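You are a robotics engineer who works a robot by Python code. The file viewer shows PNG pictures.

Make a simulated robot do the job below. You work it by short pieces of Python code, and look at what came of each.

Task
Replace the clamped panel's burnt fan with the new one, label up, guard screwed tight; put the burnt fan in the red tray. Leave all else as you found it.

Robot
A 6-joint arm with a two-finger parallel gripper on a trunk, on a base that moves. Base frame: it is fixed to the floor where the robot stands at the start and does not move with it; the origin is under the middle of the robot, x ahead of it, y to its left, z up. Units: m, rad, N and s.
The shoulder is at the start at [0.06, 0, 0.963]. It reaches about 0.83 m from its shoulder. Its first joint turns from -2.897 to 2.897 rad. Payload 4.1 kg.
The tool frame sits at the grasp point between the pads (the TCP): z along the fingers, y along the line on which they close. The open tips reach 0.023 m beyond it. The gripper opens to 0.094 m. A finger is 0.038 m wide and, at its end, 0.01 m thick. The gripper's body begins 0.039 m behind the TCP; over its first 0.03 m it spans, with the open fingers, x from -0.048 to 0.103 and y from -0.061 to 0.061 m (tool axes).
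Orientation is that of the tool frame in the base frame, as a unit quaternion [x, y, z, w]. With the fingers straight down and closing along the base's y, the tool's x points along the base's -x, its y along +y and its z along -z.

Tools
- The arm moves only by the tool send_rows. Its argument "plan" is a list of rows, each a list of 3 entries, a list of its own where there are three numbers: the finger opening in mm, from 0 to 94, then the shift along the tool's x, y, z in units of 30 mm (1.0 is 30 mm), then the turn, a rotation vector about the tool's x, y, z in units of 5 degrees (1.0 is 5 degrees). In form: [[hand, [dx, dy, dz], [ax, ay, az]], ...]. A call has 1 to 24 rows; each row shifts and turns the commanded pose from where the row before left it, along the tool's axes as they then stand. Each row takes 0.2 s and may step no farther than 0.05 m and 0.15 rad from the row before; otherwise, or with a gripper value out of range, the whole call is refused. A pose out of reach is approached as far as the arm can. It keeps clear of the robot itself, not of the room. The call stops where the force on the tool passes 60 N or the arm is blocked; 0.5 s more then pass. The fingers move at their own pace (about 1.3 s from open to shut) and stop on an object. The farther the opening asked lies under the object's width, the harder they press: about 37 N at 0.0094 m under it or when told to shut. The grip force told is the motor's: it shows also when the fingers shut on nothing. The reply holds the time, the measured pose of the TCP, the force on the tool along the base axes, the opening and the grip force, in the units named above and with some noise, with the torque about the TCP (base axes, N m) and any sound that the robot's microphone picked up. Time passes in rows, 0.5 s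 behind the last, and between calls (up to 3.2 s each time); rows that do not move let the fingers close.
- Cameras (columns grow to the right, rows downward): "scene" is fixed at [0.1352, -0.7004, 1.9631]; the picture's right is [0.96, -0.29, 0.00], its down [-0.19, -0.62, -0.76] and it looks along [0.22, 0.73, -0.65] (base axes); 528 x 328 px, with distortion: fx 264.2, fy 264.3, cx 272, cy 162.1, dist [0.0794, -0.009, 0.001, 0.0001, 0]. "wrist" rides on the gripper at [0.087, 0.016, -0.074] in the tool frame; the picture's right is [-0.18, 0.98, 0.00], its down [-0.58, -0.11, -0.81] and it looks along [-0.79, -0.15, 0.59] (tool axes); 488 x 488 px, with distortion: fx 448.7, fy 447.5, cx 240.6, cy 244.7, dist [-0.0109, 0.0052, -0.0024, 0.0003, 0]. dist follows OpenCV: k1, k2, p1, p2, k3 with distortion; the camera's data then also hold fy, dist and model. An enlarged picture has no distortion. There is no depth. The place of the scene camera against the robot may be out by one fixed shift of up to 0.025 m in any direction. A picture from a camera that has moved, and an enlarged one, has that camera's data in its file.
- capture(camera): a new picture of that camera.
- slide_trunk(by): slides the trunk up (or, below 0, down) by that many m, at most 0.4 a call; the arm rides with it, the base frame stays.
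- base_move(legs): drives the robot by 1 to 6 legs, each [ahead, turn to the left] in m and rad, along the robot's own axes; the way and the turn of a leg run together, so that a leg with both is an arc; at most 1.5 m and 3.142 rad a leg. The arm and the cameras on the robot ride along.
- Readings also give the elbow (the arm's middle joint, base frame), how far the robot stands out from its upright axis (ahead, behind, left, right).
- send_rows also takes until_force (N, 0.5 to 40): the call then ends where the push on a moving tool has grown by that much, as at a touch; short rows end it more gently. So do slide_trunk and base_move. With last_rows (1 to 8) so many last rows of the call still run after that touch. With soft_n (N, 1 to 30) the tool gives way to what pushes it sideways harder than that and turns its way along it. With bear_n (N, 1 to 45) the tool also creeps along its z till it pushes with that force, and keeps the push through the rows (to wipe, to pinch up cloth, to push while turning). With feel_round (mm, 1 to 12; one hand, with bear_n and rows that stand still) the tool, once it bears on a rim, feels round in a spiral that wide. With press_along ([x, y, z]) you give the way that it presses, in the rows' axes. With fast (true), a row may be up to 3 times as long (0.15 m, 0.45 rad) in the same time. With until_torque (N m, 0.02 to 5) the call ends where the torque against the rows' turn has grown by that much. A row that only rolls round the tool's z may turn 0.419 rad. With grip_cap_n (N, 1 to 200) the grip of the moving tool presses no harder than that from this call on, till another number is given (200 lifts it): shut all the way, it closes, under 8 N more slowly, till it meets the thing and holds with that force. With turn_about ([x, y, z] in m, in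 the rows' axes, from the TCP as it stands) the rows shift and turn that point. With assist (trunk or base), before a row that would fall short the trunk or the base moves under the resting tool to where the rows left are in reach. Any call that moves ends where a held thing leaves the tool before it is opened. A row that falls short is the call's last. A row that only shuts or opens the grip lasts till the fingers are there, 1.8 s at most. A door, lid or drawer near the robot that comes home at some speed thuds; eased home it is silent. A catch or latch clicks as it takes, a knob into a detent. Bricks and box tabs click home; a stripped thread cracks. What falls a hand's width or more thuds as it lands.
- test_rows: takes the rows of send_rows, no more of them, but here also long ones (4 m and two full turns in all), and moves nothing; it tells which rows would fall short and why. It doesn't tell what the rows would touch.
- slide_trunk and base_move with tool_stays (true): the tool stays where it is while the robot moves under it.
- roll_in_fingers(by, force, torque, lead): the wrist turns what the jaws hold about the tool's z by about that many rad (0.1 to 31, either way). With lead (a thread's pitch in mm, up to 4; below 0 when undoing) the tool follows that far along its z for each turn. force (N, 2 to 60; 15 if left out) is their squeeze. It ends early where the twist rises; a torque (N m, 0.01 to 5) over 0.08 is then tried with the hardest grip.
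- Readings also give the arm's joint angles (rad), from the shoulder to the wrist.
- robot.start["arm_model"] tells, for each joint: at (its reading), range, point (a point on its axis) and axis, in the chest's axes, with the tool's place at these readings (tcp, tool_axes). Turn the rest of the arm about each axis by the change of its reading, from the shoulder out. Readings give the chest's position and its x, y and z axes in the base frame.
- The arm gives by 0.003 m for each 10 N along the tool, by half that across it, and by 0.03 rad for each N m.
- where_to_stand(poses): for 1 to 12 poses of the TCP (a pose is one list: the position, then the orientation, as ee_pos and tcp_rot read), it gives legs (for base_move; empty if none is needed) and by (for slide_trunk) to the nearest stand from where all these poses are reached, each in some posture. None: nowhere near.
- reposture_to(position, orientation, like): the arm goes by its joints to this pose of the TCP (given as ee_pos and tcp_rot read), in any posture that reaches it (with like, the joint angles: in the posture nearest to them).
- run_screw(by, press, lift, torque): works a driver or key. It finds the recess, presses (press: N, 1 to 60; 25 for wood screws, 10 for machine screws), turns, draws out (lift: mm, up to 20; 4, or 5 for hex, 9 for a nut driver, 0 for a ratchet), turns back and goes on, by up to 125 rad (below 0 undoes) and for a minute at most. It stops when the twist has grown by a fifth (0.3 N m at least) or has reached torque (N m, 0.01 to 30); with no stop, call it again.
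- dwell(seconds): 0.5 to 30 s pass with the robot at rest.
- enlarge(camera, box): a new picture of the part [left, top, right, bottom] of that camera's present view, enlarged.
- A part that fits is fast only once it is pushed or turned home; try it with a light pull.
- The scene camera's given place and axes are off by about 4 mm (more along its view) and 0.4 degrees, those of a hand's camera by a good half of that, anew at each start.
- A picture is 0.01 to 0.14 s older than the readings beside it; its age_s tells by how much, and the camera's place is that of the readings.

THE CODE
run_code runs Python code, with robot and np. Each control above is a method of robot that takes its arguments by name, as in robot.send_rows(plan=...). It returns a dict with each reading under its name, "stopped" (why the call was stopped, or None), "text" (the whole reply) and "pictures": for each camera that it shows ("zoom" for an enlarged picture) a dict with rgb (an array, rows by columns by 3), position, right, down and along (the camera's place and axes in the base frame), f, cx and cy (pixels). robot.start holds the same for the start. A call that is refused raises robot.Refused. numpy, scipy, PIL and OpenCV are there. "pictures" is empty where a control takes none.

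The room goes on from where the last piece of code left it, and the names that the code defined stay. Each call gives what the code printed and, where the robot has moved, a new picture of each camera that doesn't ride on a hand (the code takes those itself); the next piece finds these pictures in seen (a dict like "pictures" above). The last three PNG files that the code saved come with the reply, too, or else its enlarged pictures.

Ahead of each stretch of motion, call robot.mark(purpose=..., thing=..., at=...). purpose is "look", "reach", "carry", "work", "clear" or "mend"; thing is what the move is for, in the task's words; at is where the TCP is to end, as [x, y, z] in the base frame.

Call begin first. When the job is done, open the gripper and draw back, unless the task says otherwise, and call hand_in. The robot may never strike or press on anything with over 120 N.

Request:
begin()

```text
The code runs in /workdir/runs/start0.
clock: 0.0
ee_pos: [0.2497, -0.1963, 1.0288]
tcp_rot: [0.0, 1.0, 0.0, 0.0]
force: [-0.2, 0.0, -0.1]
moment: [0.01, -0.01, 0.02]
grip_width: 0.0939
gripper_force: 0.0
joint angles: [0.799, -0.305, 0.0, 2.18, 0.0, 1.267, -0.799]
elbow: [0.0196, 0.041, 1.2709]
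trunk travel left (down, up): [-0.393, 0.197]
robot x, y, heading: [0.001, 0.0008, 0.001]
stands out: [0.303, 0.255, 0.276, 0.268]
chest position: [-0.0009, 0.0003, 0.9635]
chest axes: [[1.0, 0.0, 0.0], [0.0, 1.0, 0.0], [0.0, 0.0, 1.0]]
at 0 s; pictures: scene
```

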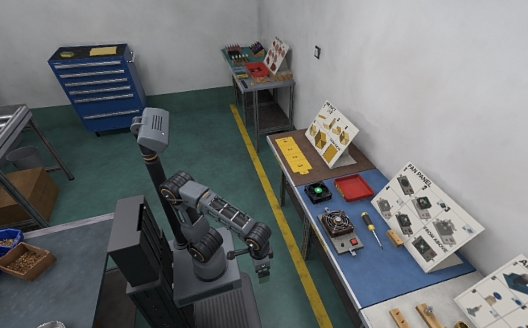

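```python
from PIL import Image
print(robot.start.keys())
print(robot.start['arm_model'])
def sv(p,name,scale=1):
    im=Image.fromarray(np.asarray(p['rgb']).astype(np.uint8))
    if scale!=1: im=im.resize((int(im.width*scale),int(im.height*scale)),Image.LANCZOS)
    im.save(name)
a=robot.enlarge(camera='scene',box=[290,160,420,270])
print(a['text']); print({k:v for k,v in a['pictures']['zoom'].items() if k!='rgb'}, a['pictures']['zoom']['rgb'].shape)
b=robot.enlarge(camera='scene',box=[370,155,490,280])
c=robot.capture(camera='wrist')
sv(a['pictures']['zoom'],'a.png');sv(b['pictures']['zoom'],'b.png');sv(c['pictures']['wrist'],'c.png')
```

```text
dict_keys(['stopped', 'text', 'clock', 'ee_pos', 'tcp_rot', 'force', 'moment', 'grip_width', 'gripper_force', 'joint angles', 'elbow', 'trunk travel left (down, up)', 'robot x, y, heading', 'stands out', 'chest position', 'chest axes', 'pictures', 'arm_model'])
{'at': [0.80006, -0.30578, 0.0, 2.18079, 0.0, 1.26659, -0.80006], 'range': [[-2.86234, 2.86234], [-1.46608, 2.05949], [0.0, 0.0], [0.03491, 2.56563], [-2.86234, 2.86234], [-2.00713, 2.00713], [-3.00197, 3.00197]], 'point': [[0.06, 0.0, -0.1608], [0.06, 0.0, 0.0001], [0.0404, 0.0202, 0.0894], [0.0187, 0.0426, 0.3087], [0.0979, -0.039, 0.3109], [0.2501, -0.1957, 0.2423], [0.2501, -0.1957, 0.1723]], 'axis': [[0.0, 0.0, -1.0], [0.7173, 0.6967, 0.0], [0.0, 0.0, 0.0], [0.7173, 0.6967, 0.0], [0.6647, -0.6844, -0.2996], [0.7173, 0.6967, -0.0001], [-0.0001, 0.0, -1.0]], 'slides': [False, False, False, False, False, False, False], 'tcp': [0.2501, -0.1957, 0.0653], 'tool_axes': [[-1.0, -0.0001, 0.0001], [-0.0001, 1.0, 0.0], [-0.0001, 0.0, -1.0]]}
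3.03 times; it has an f, cx and cy of its own
{'position': array([ 0.1352, -0.7004,  1.9631]), 'right': array([ 0.9561, -0.2931,  0.    ]), 'down': array([-0.1891, -0.617 , -0.7639]), 'along': array([ 0.2239,  0.7304, -0.6453]), 'f': 799.9, 'cx': 18.2, 'cy': 6.4, 'age_s': 0.105} (328, 528, 3)
at 0 s; pictures: a.png, b.png, c.png
```

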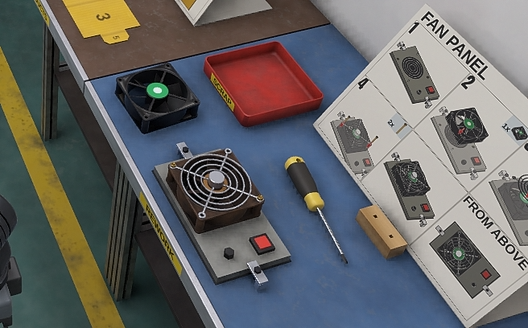

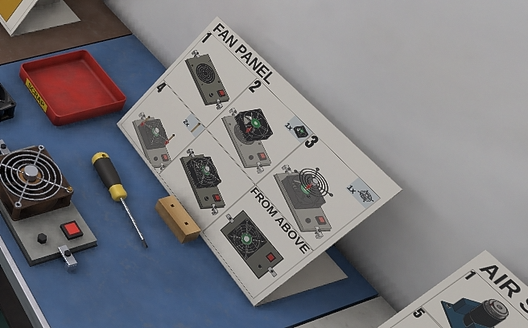

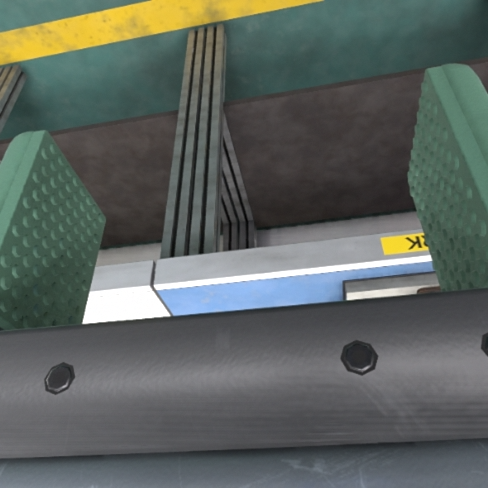

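```python
Z={}
for n,box in dict(panel=[315,203,370,260],card1=[395,160,465,225],card2=[370,190,440,255],).items():
    r=robot.enlarge(camera='scene',box=box); print(r['text'])
    Z[n]=r['pictures']['zoom']; sv(Z[n],n+'.png',2)
```

```text
5.84 times; it has an f, cx and cy of its own
5.16 times; it has an f, cx and cy of its own
5.13 times; it has an f, cx and cy of its own
at 0 s; pictures: panel.png, card1.png, card2.png
```

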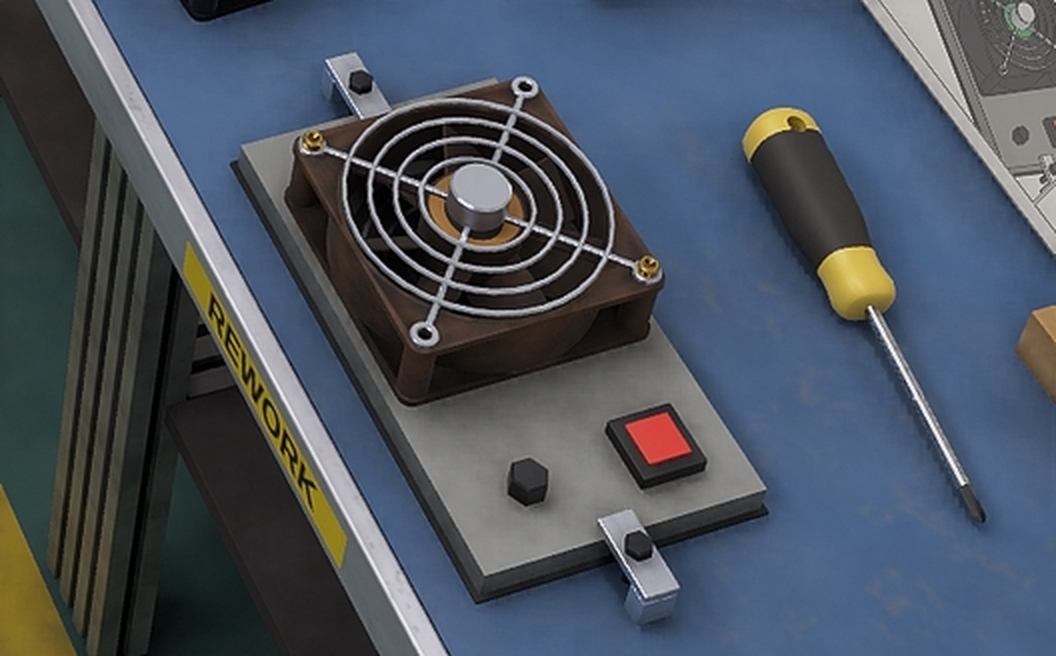

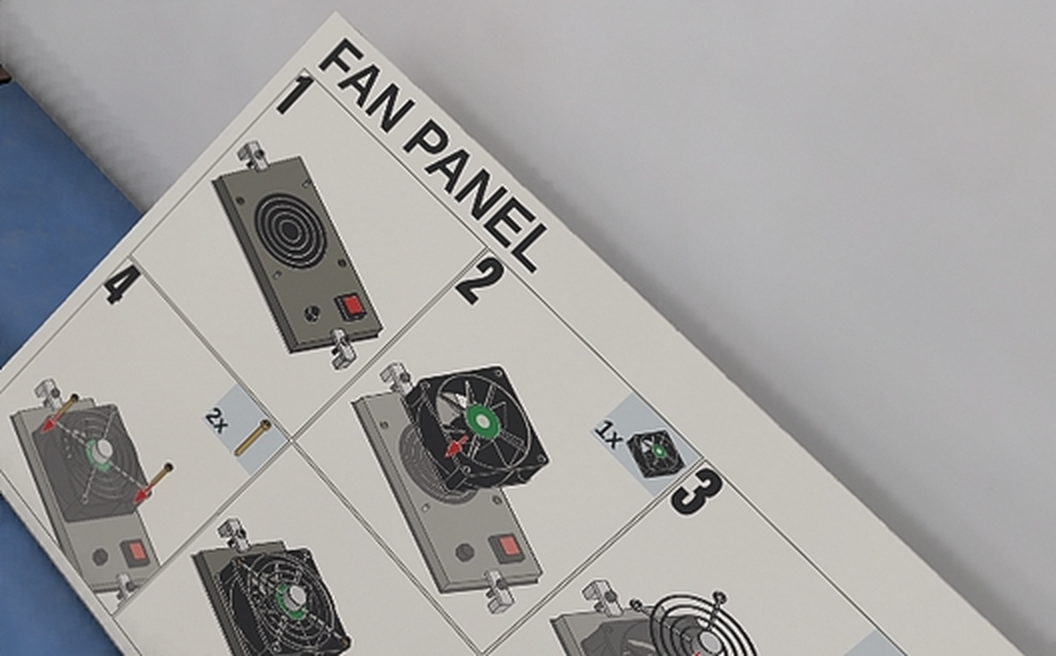

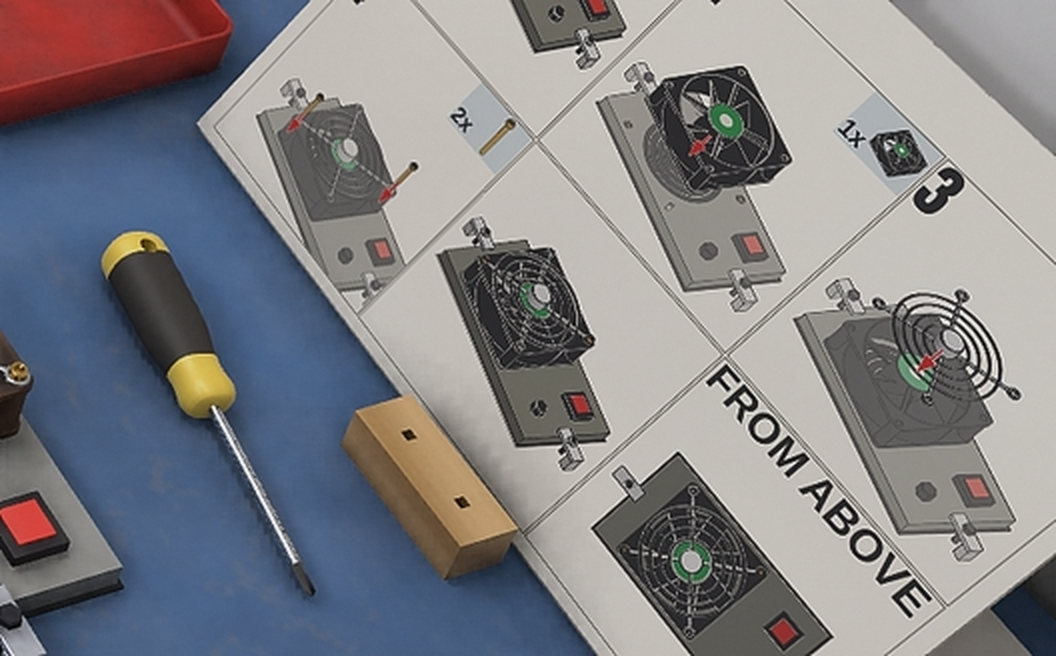

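```python
for n,box in dict(fan=[318,205,356,241],drv=[355,208,410,252],new=[300,170,380,210],).items():
    r=robot.enlarge(camera='scene',box=box); print(r['text'])
    Z[n]=r['pictures']['zoom']; sv(Z[n],n+'.png',2)
```

```text
9.20 times; it has an f, cx and cy of its own
7.54 times; it has an f, cx and cy of its own
6.70 times; it has an f, cx and cy of its own
at 0 s; pictures: fan.png, drv.png, new.png
```

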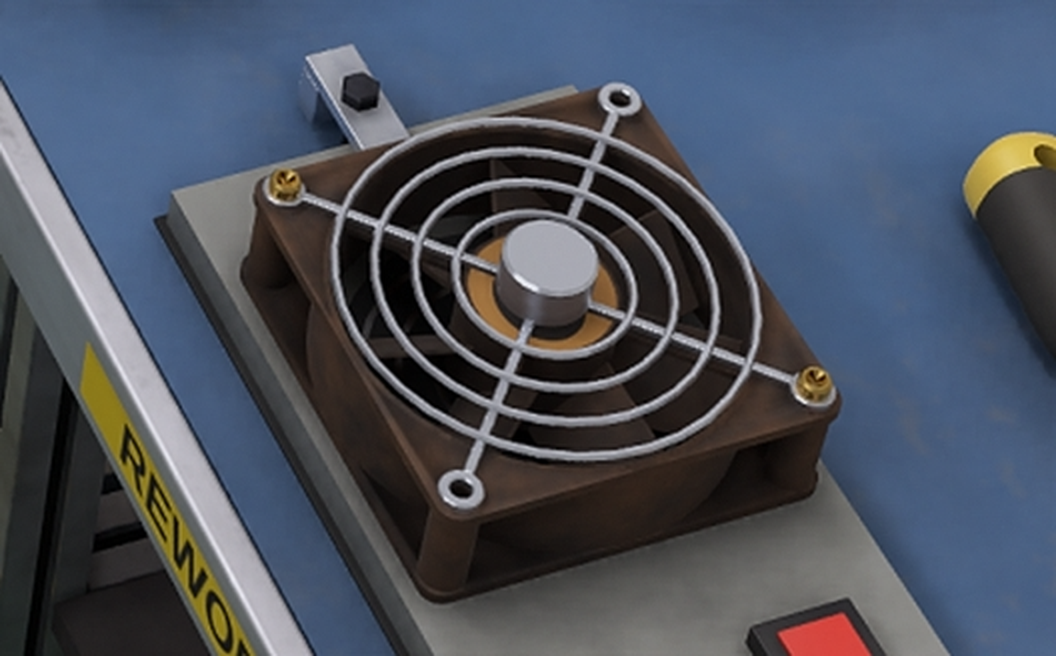

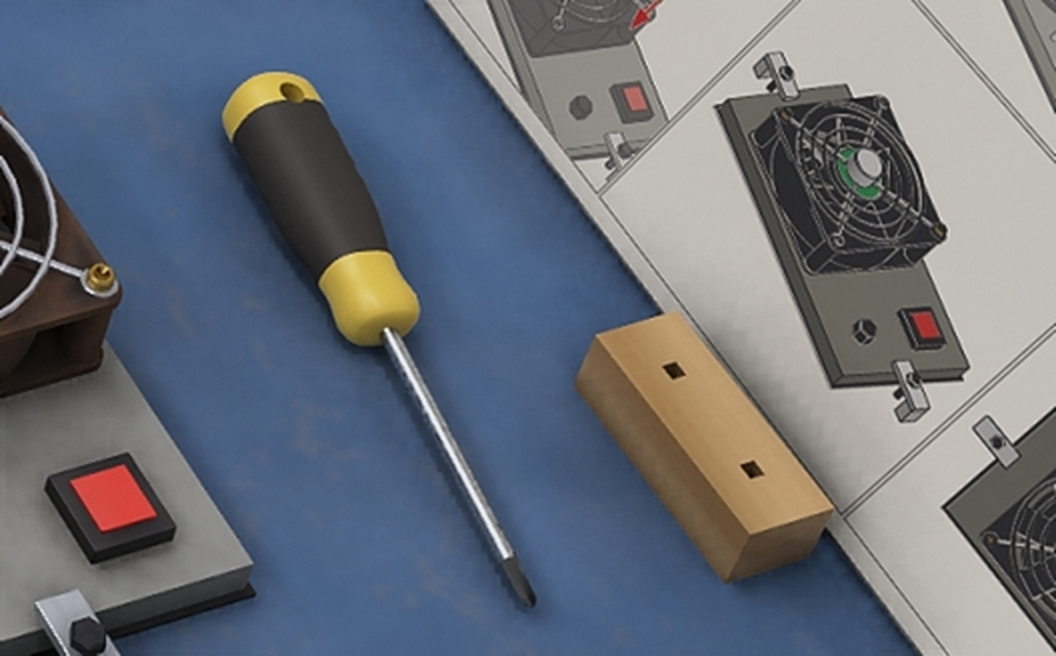

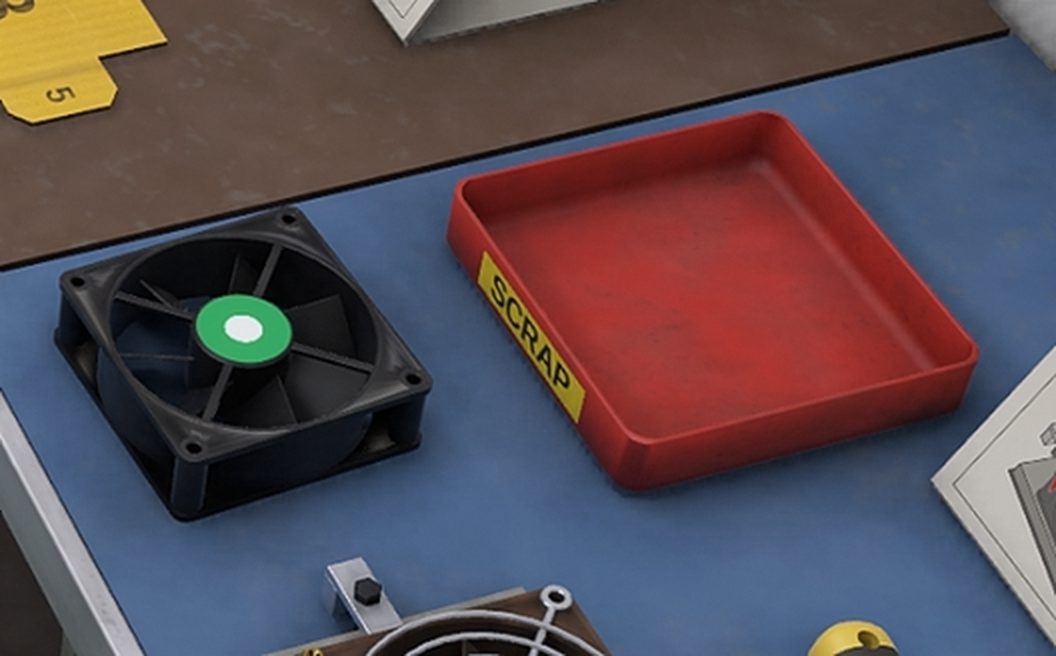

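```python
import cv2
from scipy.spatial.transform import Rotation as Rot
W0=c['pictures']['wrist']
print({k:v for k,v in W0.items() if k!='rgb'})
r=robot.enlarge(camera='wrist',box=[300,190,460,350]); Z['w0']=r['pictures']['zoom']; sv(Z['w0'],'a.png',2)
r=robot.enlarge(camera='scene',box=[325,265,400,328]); Z['edge']=r['pictures']['zoom']; sv(Z['edge'],'b.png',2)
r=robot.enlarge(camera='scene',box=[225,225,300,290]); Z['hand0']=r['pictures']['zoom']; sv(Z['hand0'],'c.png',2)
```

```text
{'position': array([ 0.1624, -0.1793,  1.1019]), 'right': array([1.842e-01, 9.829e-01, 1.000e-04]), 'down': array([ 0.5826, -0.1093,  0.8053]), 'along': array([ 0.7915, -0.1483, -0.5928]), 'f': 448.7, 'cx': 240.6, 'cy': 244.7, 'fy': 447.5, 'dist': array([-0.0109,  0.0052, -0.0024,  0.0003,  0.    ]), 'model': 'radial', 'age_s': 0.039}
at 0 s; pictures: a.png, b.png, c.png
```

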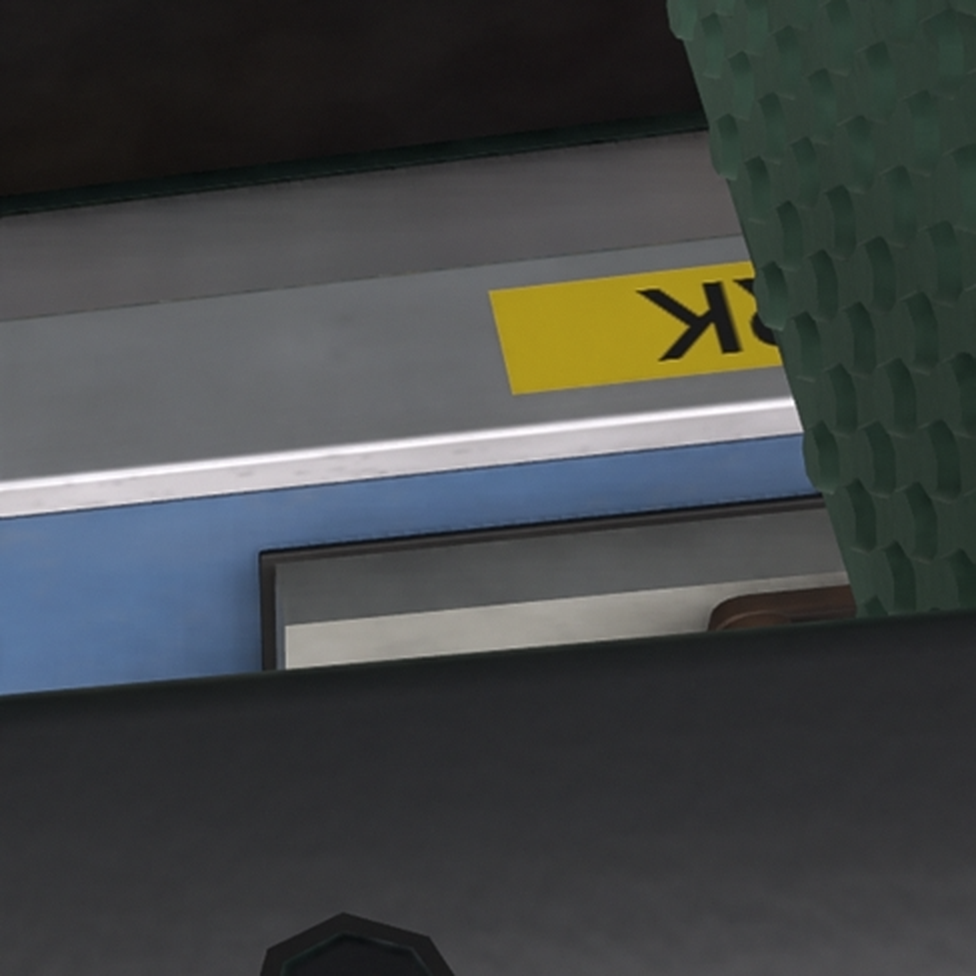

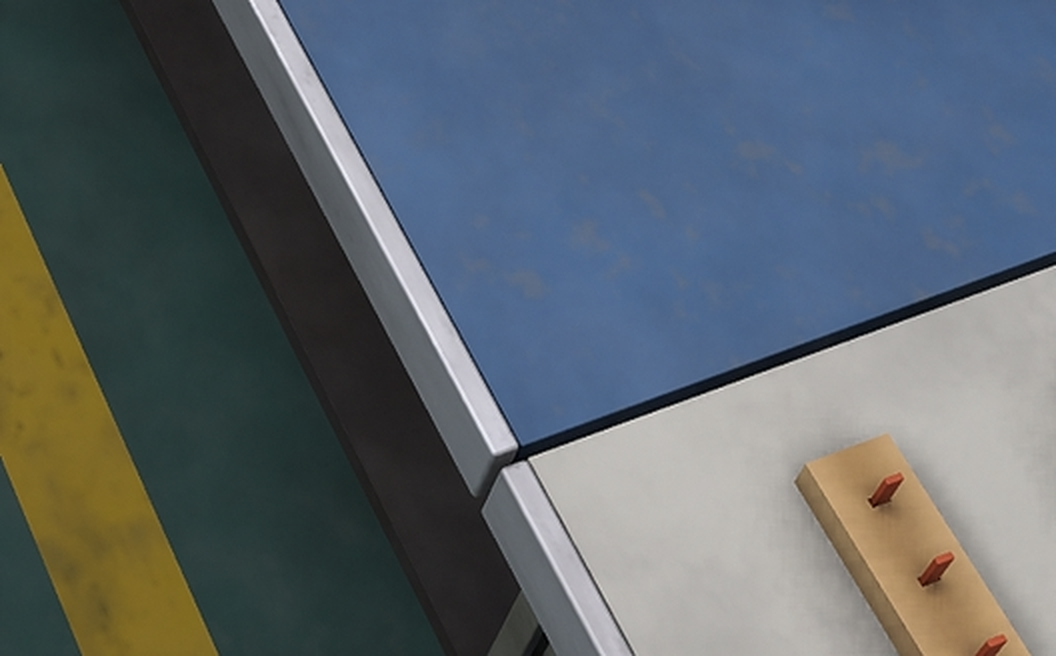

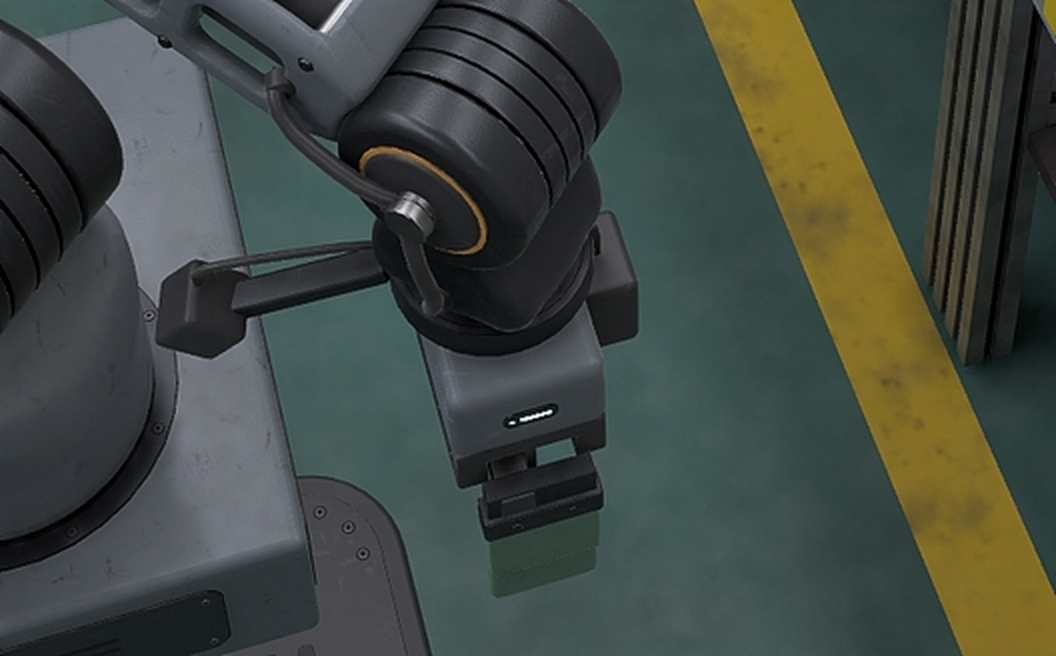

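```python
np.set_printoptions(precision=4,suppress=True,linewidth=150)
def K_of(p): return np.array([[p['f'],0,p['cx']],[0,p.get('fy',p['f']),p['cy']],[0,0,1.]])
def Rc(p): return np.array([p['right'],p['down'],p['along']]).T
def ray(p,u,v,s=1):
    u=(u+.5)/s-.5; v=(v+.5)/s-.5
    d=np.array(p.get('dist',np.zeros(5)),float)
    x=cv2.undistortPoints(np.array([[[u,v]]],float),K_of(p),d)[0,0]
    w=Rc(p)@np.array([x[0],x[1],1]); return np.array(p['position'],float),w/np.linalg.norm(w)
def proj(p,P,s=1):
    P=np.atleast_2d(P); q=(P-p['position'])@Rc(p)
    uv=cv2.projectPoints(q,np.zeros(3),np.zeros(3),K_of(p),np.array(p.get('dist',np.zeros(5)),float))[0][:,0]
    return (uv+.5)*s-.5
def onz(r,z): o,d=r; return o+d*(z-o[2])/d[2]
def tri(rs):
    A=sum(np.eye(3)-np.outer(d,d) for o,d in rs); b=sum((np.eye(3)-np.outer(d,d))@o for o,d in rs)
    P=np.linalg.solve(A,b); return P,[round(float(np.linalg.norm(np.cross(P-o,d)))*1000,2) for o,d in rs]
print(tri([ray(Z['w0'],286,626,2),ray(Z['panel'],485,574,2)]))
print(tri([ray(Z['w0'],260,551,2),ray(Z['panel'],476,603,2)]))
print(tri([ray(Z['w0'],513,394,2),ray(Z['panel'],349,541,2)]))
print(tri([ray(Z['w0'],489,291,2),ray(Z['panel'],341,570,2)]))
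print(tri([ray(W0,156,290),ray(Z['edge'],520,446,2)]))
# finger tip check
p0=np.array(robot.start['ee_pos'])
print(proj(Z['hand0'],[p0+[-.019,-.057,-.023],p0+[.019,-.057,-.023],p0+[-.019,-.047,-.023],p0+[.019,-.047,-.023]],2))
```

```text
(array([ 0.6313, -0.1416,  0.8375]), [0.46, 0.46])
(array([ 0.6285, -0.1445,  0.822 ]), [0.52, 0.52])
(array([ 0.5956, -0.098 ,  0.8129]), [1.42, 1.42])
(array([ 0.5956, -0.0977,  0.7893]), [0.95, 0.95])
(array([ 0.6112, -0.3697,  0.8202]), [0.69, 0.69])
[[513.0571 596.4829]
 [616.6794 565.2985]
 [505.6172 569.6755]
 [608.5329 538.9555]]
at 0 s; pictures: none, as the robot has not moved
```

```python
zt=0.821
def P(n,u,v,z): return onz(ray(Z[n],u,v,2),z)
print('panel top',[P('panel',*q,0.8375) for q in [(485,574),(766,489),(242,146),(497,78)]])
for z in (0.8625,0.870,0.8755):
  print(z,'fan top corners',[P('fan',*q,z) for q in [(440,520),(842,412),(252,188),(636,84)]])
print('fan bottom',[P('fan',*q,0.8375) for q in [(428,603),(818,492),(240,275)]])
print('eyes',[P('fan',*q,0.872) for q in [(461,488),(619,99),(814,388),(285,189)]])
print('hub',P('fan',550,256,0.888),P('fan',501,256,0.888),P('fan',599,256,0.888))
print('driver',[P('drv',*q,0.836) for q in [(262,85),(388,332)]],P('drv',532,604,0.83), P('drv',224,125,0.836),P('drv',322,95,0.836))
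print('block bottom',[P('drv',*q,zt) for q in [(727,583),(575,384),(812,556)]])
for z in (0.845,0.85): print('block top',[P('drv',*q,z) for q in [(749,536),(596,335),(834,510),(679,312),(674,371),(751,469)]])
print('new bottom',[P('new',*q,zt) for q in [(180,522),(423,446),(53,338)]])
print('new holes',[P('new',*q,zt+.032) for q in [(193,446),(412,379),(288,217),(78,282),(241,329)]])
print('tray bottom',[P('new',*q,zt) for q in [(625,492),(962,405),(447,243)]])
print('tray top',[P('new',*q,zt+.025) for q in [(635,445),(982,358),(455,181),(775,108)]])
print('card',P('card2',198,124,zt), )
```

```text
panel top [array([ 0.6311, -0.1421,  0.8375]), array([ 0.7606, -0.1412,  0.8375]), array([0.6277, 0.0854, 0.8375]), array([0.7583, 0.0871, 0.8375])]
0.8625 fan top corners [array([ 0.6391, -0.0533,  0.8625]), array([ 0.7594, -0.0541,  0.8625]), array([0.6389, 0.0628, 0.8625]), array([0.7615, 0.0647, 0.8625])]
0.87 fan top corners [array([ 0.6357, -0.0577,  0.87  ]), array([ 0.7552, -0.0585,  0.87  ]), array([0.6355, 0.0576, 0.87  ]), array([0.7572, 0.0595, 0.87  ])]
0.8755 fan top corners [array([ 0.6332, -0.061 ,  0.8755]), array([ 0.7521, -0.0617,  0.8755]), array([0.6329, 0.0537, 0.8755]), array([0.7541, 0.0557, 0.8755])]
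fan bottom [array([ 0.6355, -0.0614,  0.8375]), array([ 0.7537, -0.0608,  0.8375]), array([0.6337, 0.0526, 0.8375])]
eyes [array([ 0.6447, -0.0515,  0.872 ]), array([0.7488, 0.0546, 0.872 ]), array([ 0.7508, -0.0505,  0.872 ]), array([0.6433, 0.0531, 0.872 ])]
hub [ 0.6951 -0.0002  0.888 ] [0.6823 0.0038 0.888 ] [ 0.708  -0.0041  0.888 ]
driver [array([0.87  , 0.0294, 0.836 ]), array([ 0.8533, -0.0757,  0.836 ])] [ 0.8424 -0.1763  0.83  ] [0.8473 0.0176 0.836 ] [0.888  0.0192 0.836 ]
block bottom [array([ 0.9129, -0.184 ,  0.821 ]), array([ 0.9115, -0.1042,  0.821 ]), array([ 0.9456, -0.1837,  0.821 ])]
block top [array([ 0.9139, -0.1825,  0.845 ]), array([ 0.9135, -0.1022,  0.845 ]), array([ 0.9461, -0.1824,  0.845 ]), array([ 0.9458, -0.1024,  0.845 ]), array([ 0.9296, -0.122 ,  0.845 ]), array([ 0.9302, -0.1616,  0.845 ])]
block top [array([ 0.9104, -0.1848,  0.85  ]), array([ 0.91  , -0.1048,  0.85  ]), array([ 0.9425, -0.1847,  0.85  ]), array([ 0.9421, -0.1051,  0.85  ]), array([ 0.9261, -0.1246,  0.85  ]), array([ 0.9267, -0.164 ,  0.85  ])]
new bottom [array([0.646 , 0.1725, 0.821 ]), array([0.7632, 0.1811, 0.821 ]), array([0.6355, 0.287 , 0.821 ])]
new holes [array([0.6537, 0.1846, 0.853 ]), array([0.7585, 0.1922, 0.853 ]), array([0.7502, 0.2976, 0.853 ]), array([0.6448, 0.2875, 0.853 ]), array([0.7012, 0.2405, 0.853 ])]
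tray bottom [array([0.8332, 0.1325, 0.821 ]), array([0.998, 0.134, 0.821]), array([0.83  , 0.2897, 0.821 ])]
tray top [array([0.8349, 0.1362, 0.846 ]), array([1.0029, 0.137 , 0.846 ]), array([0.8367, 0.303 , 0.846 ]), array([1.0018, 0.3036, 0.846 ])]
card [0.9612 0.0998 0.821 ]
at 0 s; pictures: none, as the robot has not moved
```

```python
r=robot.enlarge(camera='scene',box=[160,200,340,328]); Z['base']=r['pictures']['zoom']; sv(Z['base'],'a.png',2)
r=robot.enlarge(camera='scene',box=[90,100,330,328]); Z['rob']=r['pictures']['zoom']; sv(Z['rob'],'b.png',2)
r=robot.enlarge(camera='scene',box=[355,210,385,235]); Z['handle']=r['pictures']['zoom']; sv(Z['handle'],'c.png',2)
print(robot.where_to_stand(poses=[[0.93,-0.16,0.88,0,1,0,0],[0.92,0.22,0.88,0,1,0,0],[0.645,0.05,1.08,0,1,0,0],[0.75,-0.05,1.08,0,1,0,0],[0.645,0.05,0.89,0,1,0,0]])['text'])
```

```text
legs: [[0.0, -0.197], [0.3824, 0.0], [0.0, 0.197]]
by: 0.0
at 0 s; pictures: scene, a.png, b.png, c.png
```

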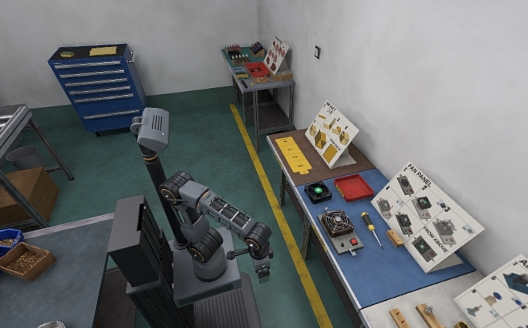

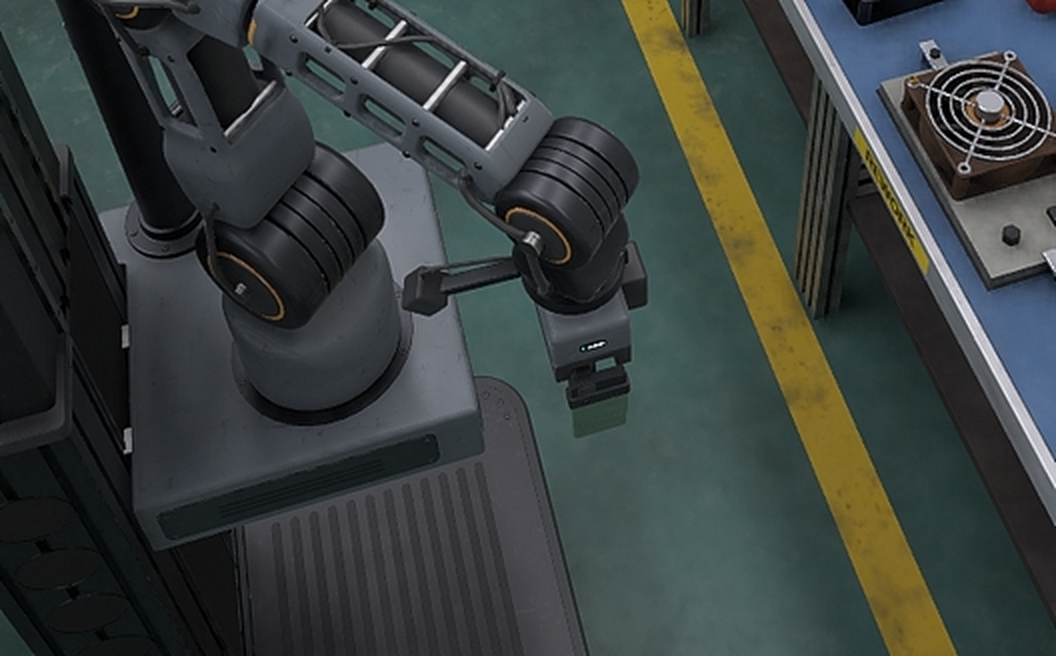

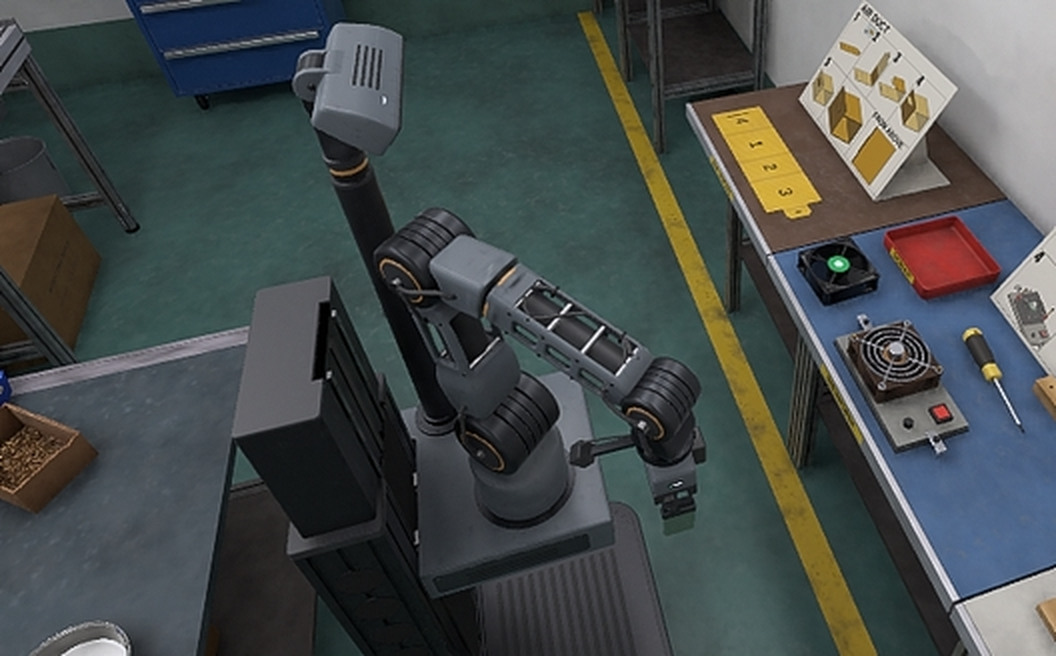

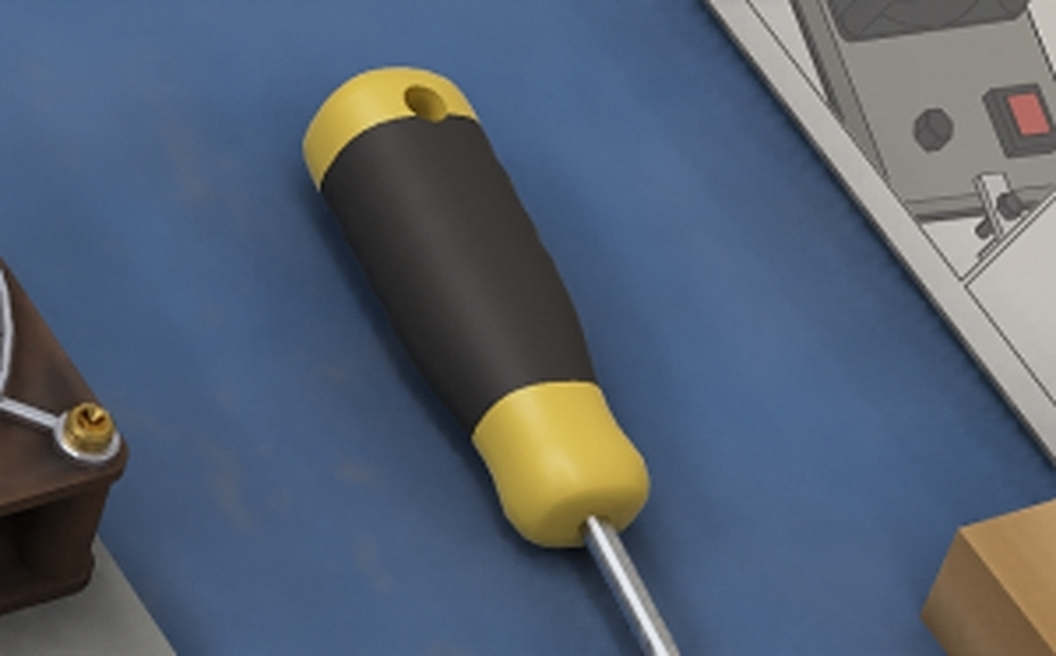

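```python
print('leg foot',P('base',812,318,0),P('base',796,278,0),P('base',686,36,0))
print('leg foot wrist',onz(ray(W0,189,29),0),onz(ray(W0,226,23),0))
for z in (0.15,0.2,0.25,0.3):
    print(z,'base front',P('base',530,420,z),P('base',584,650,z),'left',P('base',485,377,z),'| shelf',P('base',848,205,z),P('base',1056,640,z),onz(ray(W0,300,90),z))
print('platform',P('base',484,420,0.8027),P('base',132,510,0.8027))
AM=robot.start['arm_model']
from scipy.optimize import least_squares
JI=[0,1,3,4,5,6]
def fk(q,chest,full=False):
    R=np.eye(3); t=np.zeros(3); pts=[]
    for k,i in enumerate(JI):
        a=np.array(AM['axis'][i]); a=a/np.linalg.norm(a); p=np.array(AM['point'][i])
        pts.append(R@p+t+chest)
        Ri=Rot.from_rotvec(a*(q[k]-AM['at'][i])).as_matrix()
        t=t+R@(p-Ri@p); R=R@Ri
    out=(R@np.array(AM['tcp'])+t+chest, R@np.array(AM['tool_axes']).T)
    return out+(pts,) if full else out
LO=np.array([AM['range'][i][0] for i in JI]);HI=np.array([AM['range'][i][1] for i in JI])
def ik(p,R,q0,chest):
    def f(q):
        a,b=fk(q,chest); return np.r_[a-p,0.2*Rot.from_matrix(R.T@b).as_rotvec()]
    s=least_squares(f,np.clip(q0,LO+1e-4,HI-1e-4),bounds=(LO,HI)); return s.x,np.linalg.norm(s.fun)
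q0=np.array(robot.start['joint angles'])[JI]
print(fk(q0,np.array(robot.start['chest position'])))
```

```text
leg foot [0.7082 0.2922 0.    ] [0.7101 0.3615 0.    ] [0.7005 0.8713 0.    ]
leg foot wrist [ 0.7128 -0.4139  0.    ] [ 0.7151 -0.3197  0.    ]
0.15 base front [0.2543 0.1904 0.15  ] [ 0.2503 -0.0944  0.15  ] left [0.2101 0.2658 0.15  ] | shelf [0.7855 0.37   0.15  ] [ 0.7824 -0.2465  0.15  ] [ 0.8344 -0.158   0.15  ]
0.2 base front [0.251  0.1659 0.2   ] [ 0.2471 -0.1112  0.2   ] left [0.2081 0.2391 0.2   ] | shelf [0.7675 0.3405 0.2   ] [ 0.7646 -0.259   0.2   ] [ 0.7991 -0.1591  0.2   ]
0.25 base front [0.2477 0.1413 0.25  ] [ 0.244  -0.1279  0.25  ] left [0.206  0.2125 0.25  ] | shelf [0.7496 0.3109 0.25  ] [ 0.7468 -0.2715  0.25  ] [ 0.7638 -0.1603  0.25  ]
0.3 base front [0.2444 0.1167 0.3   ] [ 0.2408 -0.1446  0.3   ] left [0.2039 0.1858 0.3   ] | shelf [0.7317 0.2814 0.3   ] [ 0.7289 -0.284   0.3   ] [ 0.7285 -0.1614  0.3   ]
platform [ 0.1744 -0.1189  0.8027] [-0.1112 -0.1083  0.8027]
(array([ 0.2495, -0.1953,  1.0288]), array([[-1.    , -0.0001, -0.0004],
       [-0.0001,  1.    ,  0.0003],
       [ 0.0004,  0.0003, -1.    ]]))
at 0 s; pictures: none, as the robot has not moved
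```

```python
robot.mark(purpose='reach',thing='screwdriver',at=[0.57,-0.196,1.029])
r=robot.base_move(legs=[[0.32,0.0]]); print(r['text'])
for i in range(3):
    c=robot.capture(camera='wrist'); print(c.keys(), c['pictures']['wrist']['position'],c['pictures']['wrist']['along'],c.get('ee_pos'))
W1=c['pictures']['wrist']; sv(W1,'a.png',2)
```

```text
clock: 2.1
ee_pos: [0.5603, -0.1971, 1.0299]
tcp_rot: [0.004, 1.0, 0.001, 0.0]
force: [-0.2, 0.2, -0.7]
moment: [-0.01, -0.01, -0.01]
grip_width: 0.0939
gripper_force: 0.1
joint angles: [0.799, -0.305, 0.0, 2.18, 0.0, 1.267, -0.799]
elbow: [0.3309, 0.0379, 1.2728]
trunk travel left (down, up): [-0.393, 0.197]
robot x, y, heading: [0.3106, 0.0006, -0.007]
stands out: [0.303, 0.255, 0.276, 0.268]
chest position: [0.3114, -0.0013, 0.9628]
chest axes: [[1.0, -0.0069, 0.0002], [0.0069, 1.0, 0.0], [-0.0002, 0.0, 1.0]]
dict_keys(['stopped', 'text', 'taken', 'pictures']) [ 0.4716 -0.1822  1.1027] [ 0.7903 -0.1542 -0.593 ] None
dict_keys(['stopped', 'text', 'taken', 'pictures']) [ 0.4716 -0.1822  1.1027] [ 0.7903 -0.1542 -0.593 ] None
dict_keys(['stopped', 'text', 'taken', 'pictures']) [ 0.4716 -0.1822  1.1027] [ 0.7903 -0.1542 -0.593 ] None
at 2 s; pictures: scene, a.png
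```

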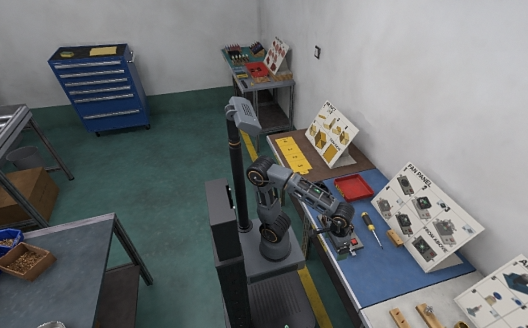

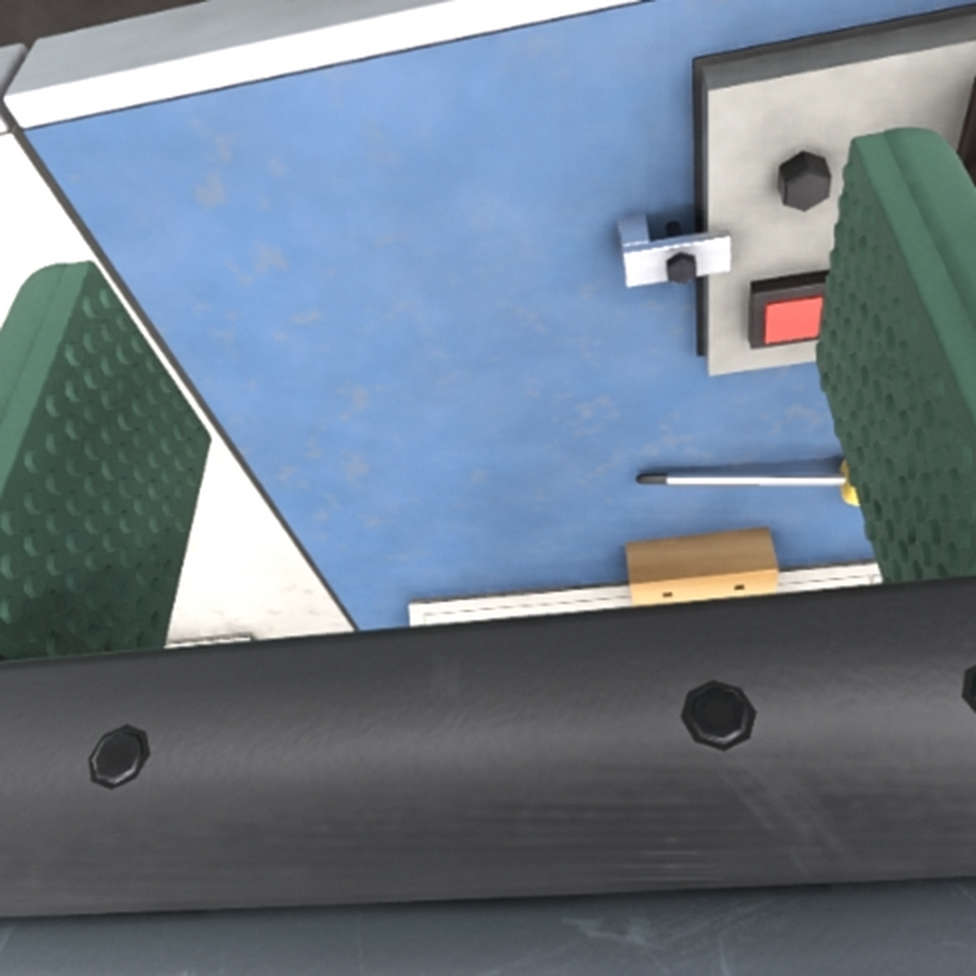

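```python
last=r
LOG=[robot.start,r]
def zw(n,box,f=None,cam='wrist'):
    Z[n]=robot.enlarge(camera=cam,box=[float(b) for b in box])['pictures']['zoom']
    if f: sv(Z[n],f,2)
    return Z[n]
zw('w1a',[300,10,488,198],'a.png'); zw('w1b',[300,190,440,330],'b.png')
zw('hand1',[305,195,375,262],'c.png','scene')
print(Z['w1a']['position'],Z['w1b']['position'])
```

```text
[ 0.4716 -0.1822  1.1027] [ 0.4716 -0.1822  1.1027]
at 2 s; pictures: a.png, b.png, c.png
```

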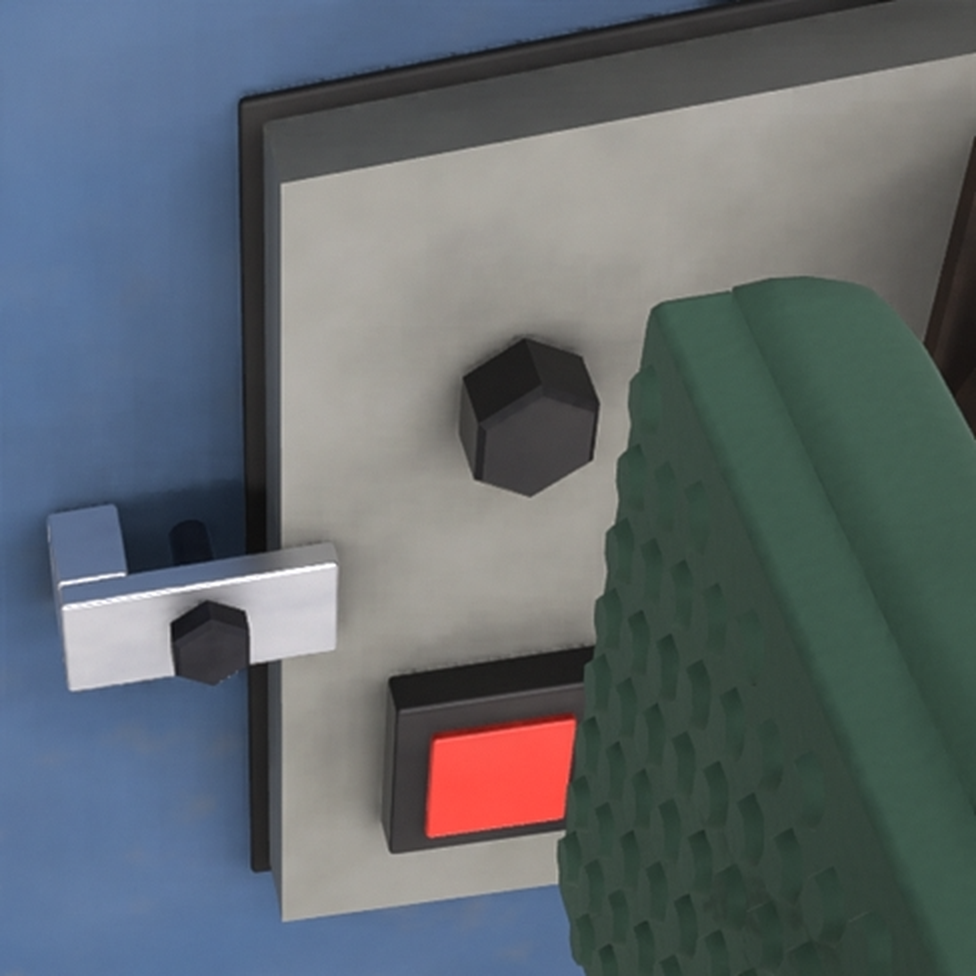

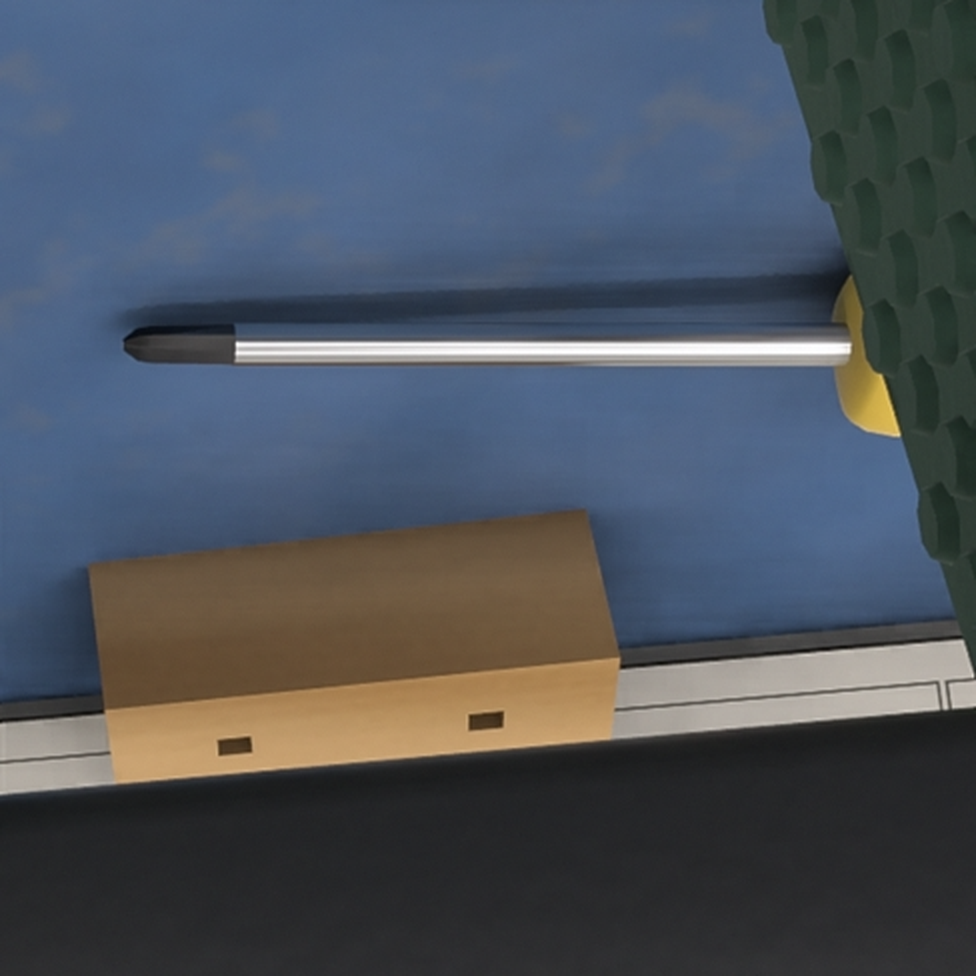

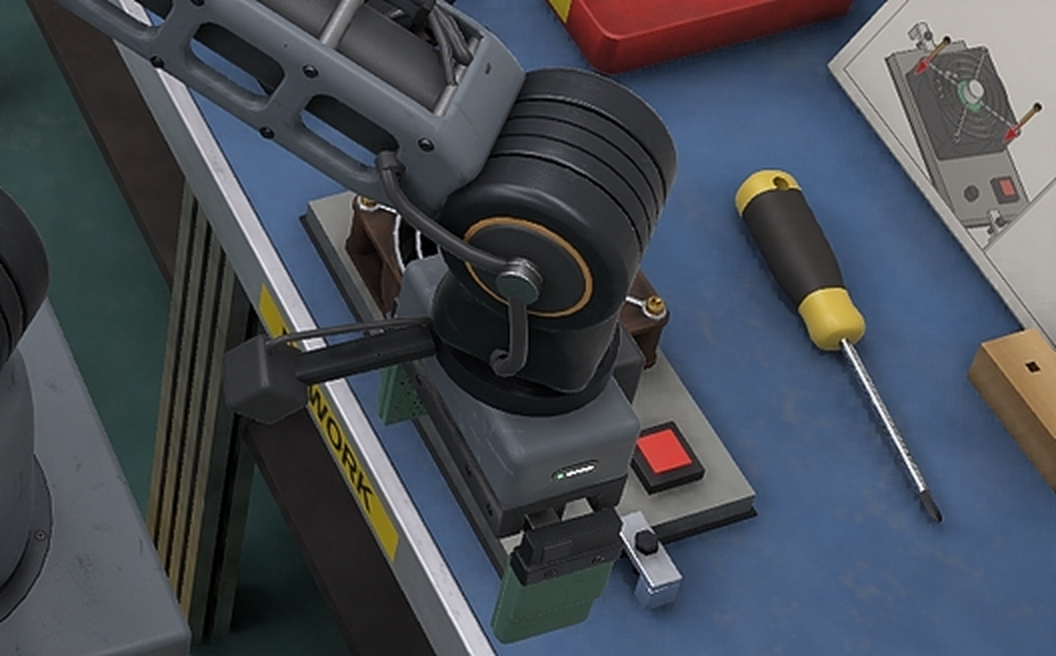

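```python
print('panelA',tri([ray(Z['w0'],286,626,2),ray(Z['w1a'],281,184,2)]))
print('panelA',tri([ray(Z['panel'],485,574,2),ray(Z['w1a'],281,184,2)]))
print('panelB',tri([ray(Z['panel'],766,489,2),ray(Z['w1a'],283,921,2)]))
print('tip',tri([ray(Z['drv'],532,604,2),ray(Z['w1b'],123,344,2)]))
print('root',tri([ray(Z['handle'],596,522,2),ray(Z['w1b'],850,344,2)]))
print('holes',tri([ray(Z['drv'],751,469,2),ray(Z['w1b'],235,746,2)]),tri([ray(Z['drv'],674,371,2),ray(Z['w1b'],486,721,2)]))
print('block',tri([ray(Z['drv'],727,583,2),ray(Z['w1b'],89,567,2)]),tri([ray(Z['drv'],749,536,2),ray(Z['w1b'],106,710,2)]))
from scipy.optimize import minimize
gx,gz=np.meshgrid(np.linspace(-.018,.018,25),np.linspace(-.026,.022,33)); G=np.c_[gx.ravel(),gz.ravel()]
def simpivot(th,back,w,Fax,Fmax=20,hax=0.014,L=0.207):
    th=np.radians(th); h=0.023*np.sin(th)+0.019*np.cos(th)+0.001
    up=np.array([np.cos(th),-np.sin(th)]); a=th
    d=np.array([np.sin(a),np.cos(a)]); B=-up*(h-hax)-d*back
    while a>0:
        d=np.array([np.sin(a),np.cos(a)]); n=np.array([np.cos(a),-np.sin(a)])
        s=(G-B)@d; t=(G-B)@n; C=G[(s>0.004)&(s<0.07)&(abs(t)<w)]
        if len(C)<2: return 'lost at %.0f'%np.degrees(a)
        tip=B+L*d
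        def vel(X,c): X=np.atleast_2d(X)-c; return np.c_[-X[:,1],X[:,0]]
        def f(c): return (Fmax*np.linalg.norm(vel(C,c),axis=1).mean()-Fax*vel(tip,c)[0]@d)/(-vel(tip,c)[0]@n)
        c=minimize(f,C.mean(0),method='Nelder-Mead',options=dict(xatol=1e-4,fatol=1e-4)).x
        da=min(a,np.radians(3)); Rm=np.array([[np.cos(da),-np.sin(da)],[np.sin(da),np.cos(da)]]); B=c+Rm@(B-c); a-=da
    return np.round(B*1000,1)
for th in (30,45,60,75,90):
  for back in (0.012,0.022,0.032):
    print(th,back,[simpivot(th,back,w,Fax) for w,Fax in ((.012,-1),(.003,-1),(.012,6),(.003,6))])
```

```text
panelA (array([ 0.6337, -0.1415,  0.8363]), [0.46, 0.46])
panelA (array([ 0.6308, -0.1428,  0.8399]), [0.73, 0.73])
panelB (array([ 0.7602, -0.1413,  0.8391]), [0.66, 0.66])
tip (array([ 0.8439, -0.1752,  0.8277]), [0.07, 0.07])
root (array([ 0.8565, -0.073 ,  0.8326]), [0.57, 0.57])
holes (array([ 0.9268, -0.1638,  0.85  ]), [0.12, 0.12]) (array([ 0.9265, -0.1241,  0.8496]), [0.31, 0.31])
block (array([ 0.9126, -0.1841,  0.8217]), [0.28, 0.28]) (array([ 0.9111, -0.1841,  0.8497]), [0.55, 0.55])
30 0.012 [array([-11. ,  -6.6]), array([-11.1,  -5.2]), array([-10.6,  -4.4]), array([-10.9,  -4.2])]
30 0.022 [array([-13.2, -16.6]), array([-13.2, -14.8]), array([-12.8, -14.3]), array([-13.1, -13.5])]
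30 0.032 [array([-15. , -26.5]), array([-14.6, -24.6]), array([-14.6, -24.1]), array([-14.3, -23.3])]
45 0.012 [array([-10.3,  -3.3]), array([-10.3,  -1.1]), array([-9.8, -0. ]), array([-10. ,   0.2])]
45 0.022 [array([-13.4, -13.1]), array([-13.3, -10.3]), array([-12.8,  -9.7]), array([-13. ,  -8.6])]
45 0.032 [array([-15.6, -23. ]), array([-14.7, -20.1]), array([-14.9, -19.5]), array([-14.5, -18.3])]
60 0.012 [array([-7.4, -1.3]), array([-7.1,  0.9]), array([-6.5,  3.3]), array([-6.5,  2.6])]
60 0.022 [array([-11.7, -10.3]), array([-11.6,  -7.1]), array([-10.6,  -5.6]), array([-11.1,  -4.9])]
60 0.032 [array([-14.3, -20.1]), array([-13.7, -16.6]), array([-13.3, -15.4]), array([-13.2, -14.3])]
75 0.012 [array([-2.2, -2.9]), array([-0.4, -2.3]), array([-0.4,  2.2]), array([ 0.4, -0. ])]
75 0.022 [array([-8.2, -9.3]), array([-7.2, -7.8]), array([-6.6, -3.2]), array([-6.1, -5.2])]
75 0.032 [array([-11.6, -18.8]), array([-10.8, -16.5]), array([-10.1, -12.5]), array([-10. , -13.4])]
90 0.012 [array([ 3.7, -7.5]), array([ 5.2, -7.9]), array([ 6.7, -1.6]), array([ 6.8, -5.4])]
90 0.022 [array([ -3.6, -12. ]), array([ -2.1, -11.9]), array([-0.5, -5.7]), array([-0.2, -9.3])]
90 0.032 [array([ -8.1, -20.1]), array([ -7.1, -19.6]), array([ -5.7, -12.4]), array([ -5.5, -16. ])]
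at 2 s; pictures: none, as the robot has not moved
```

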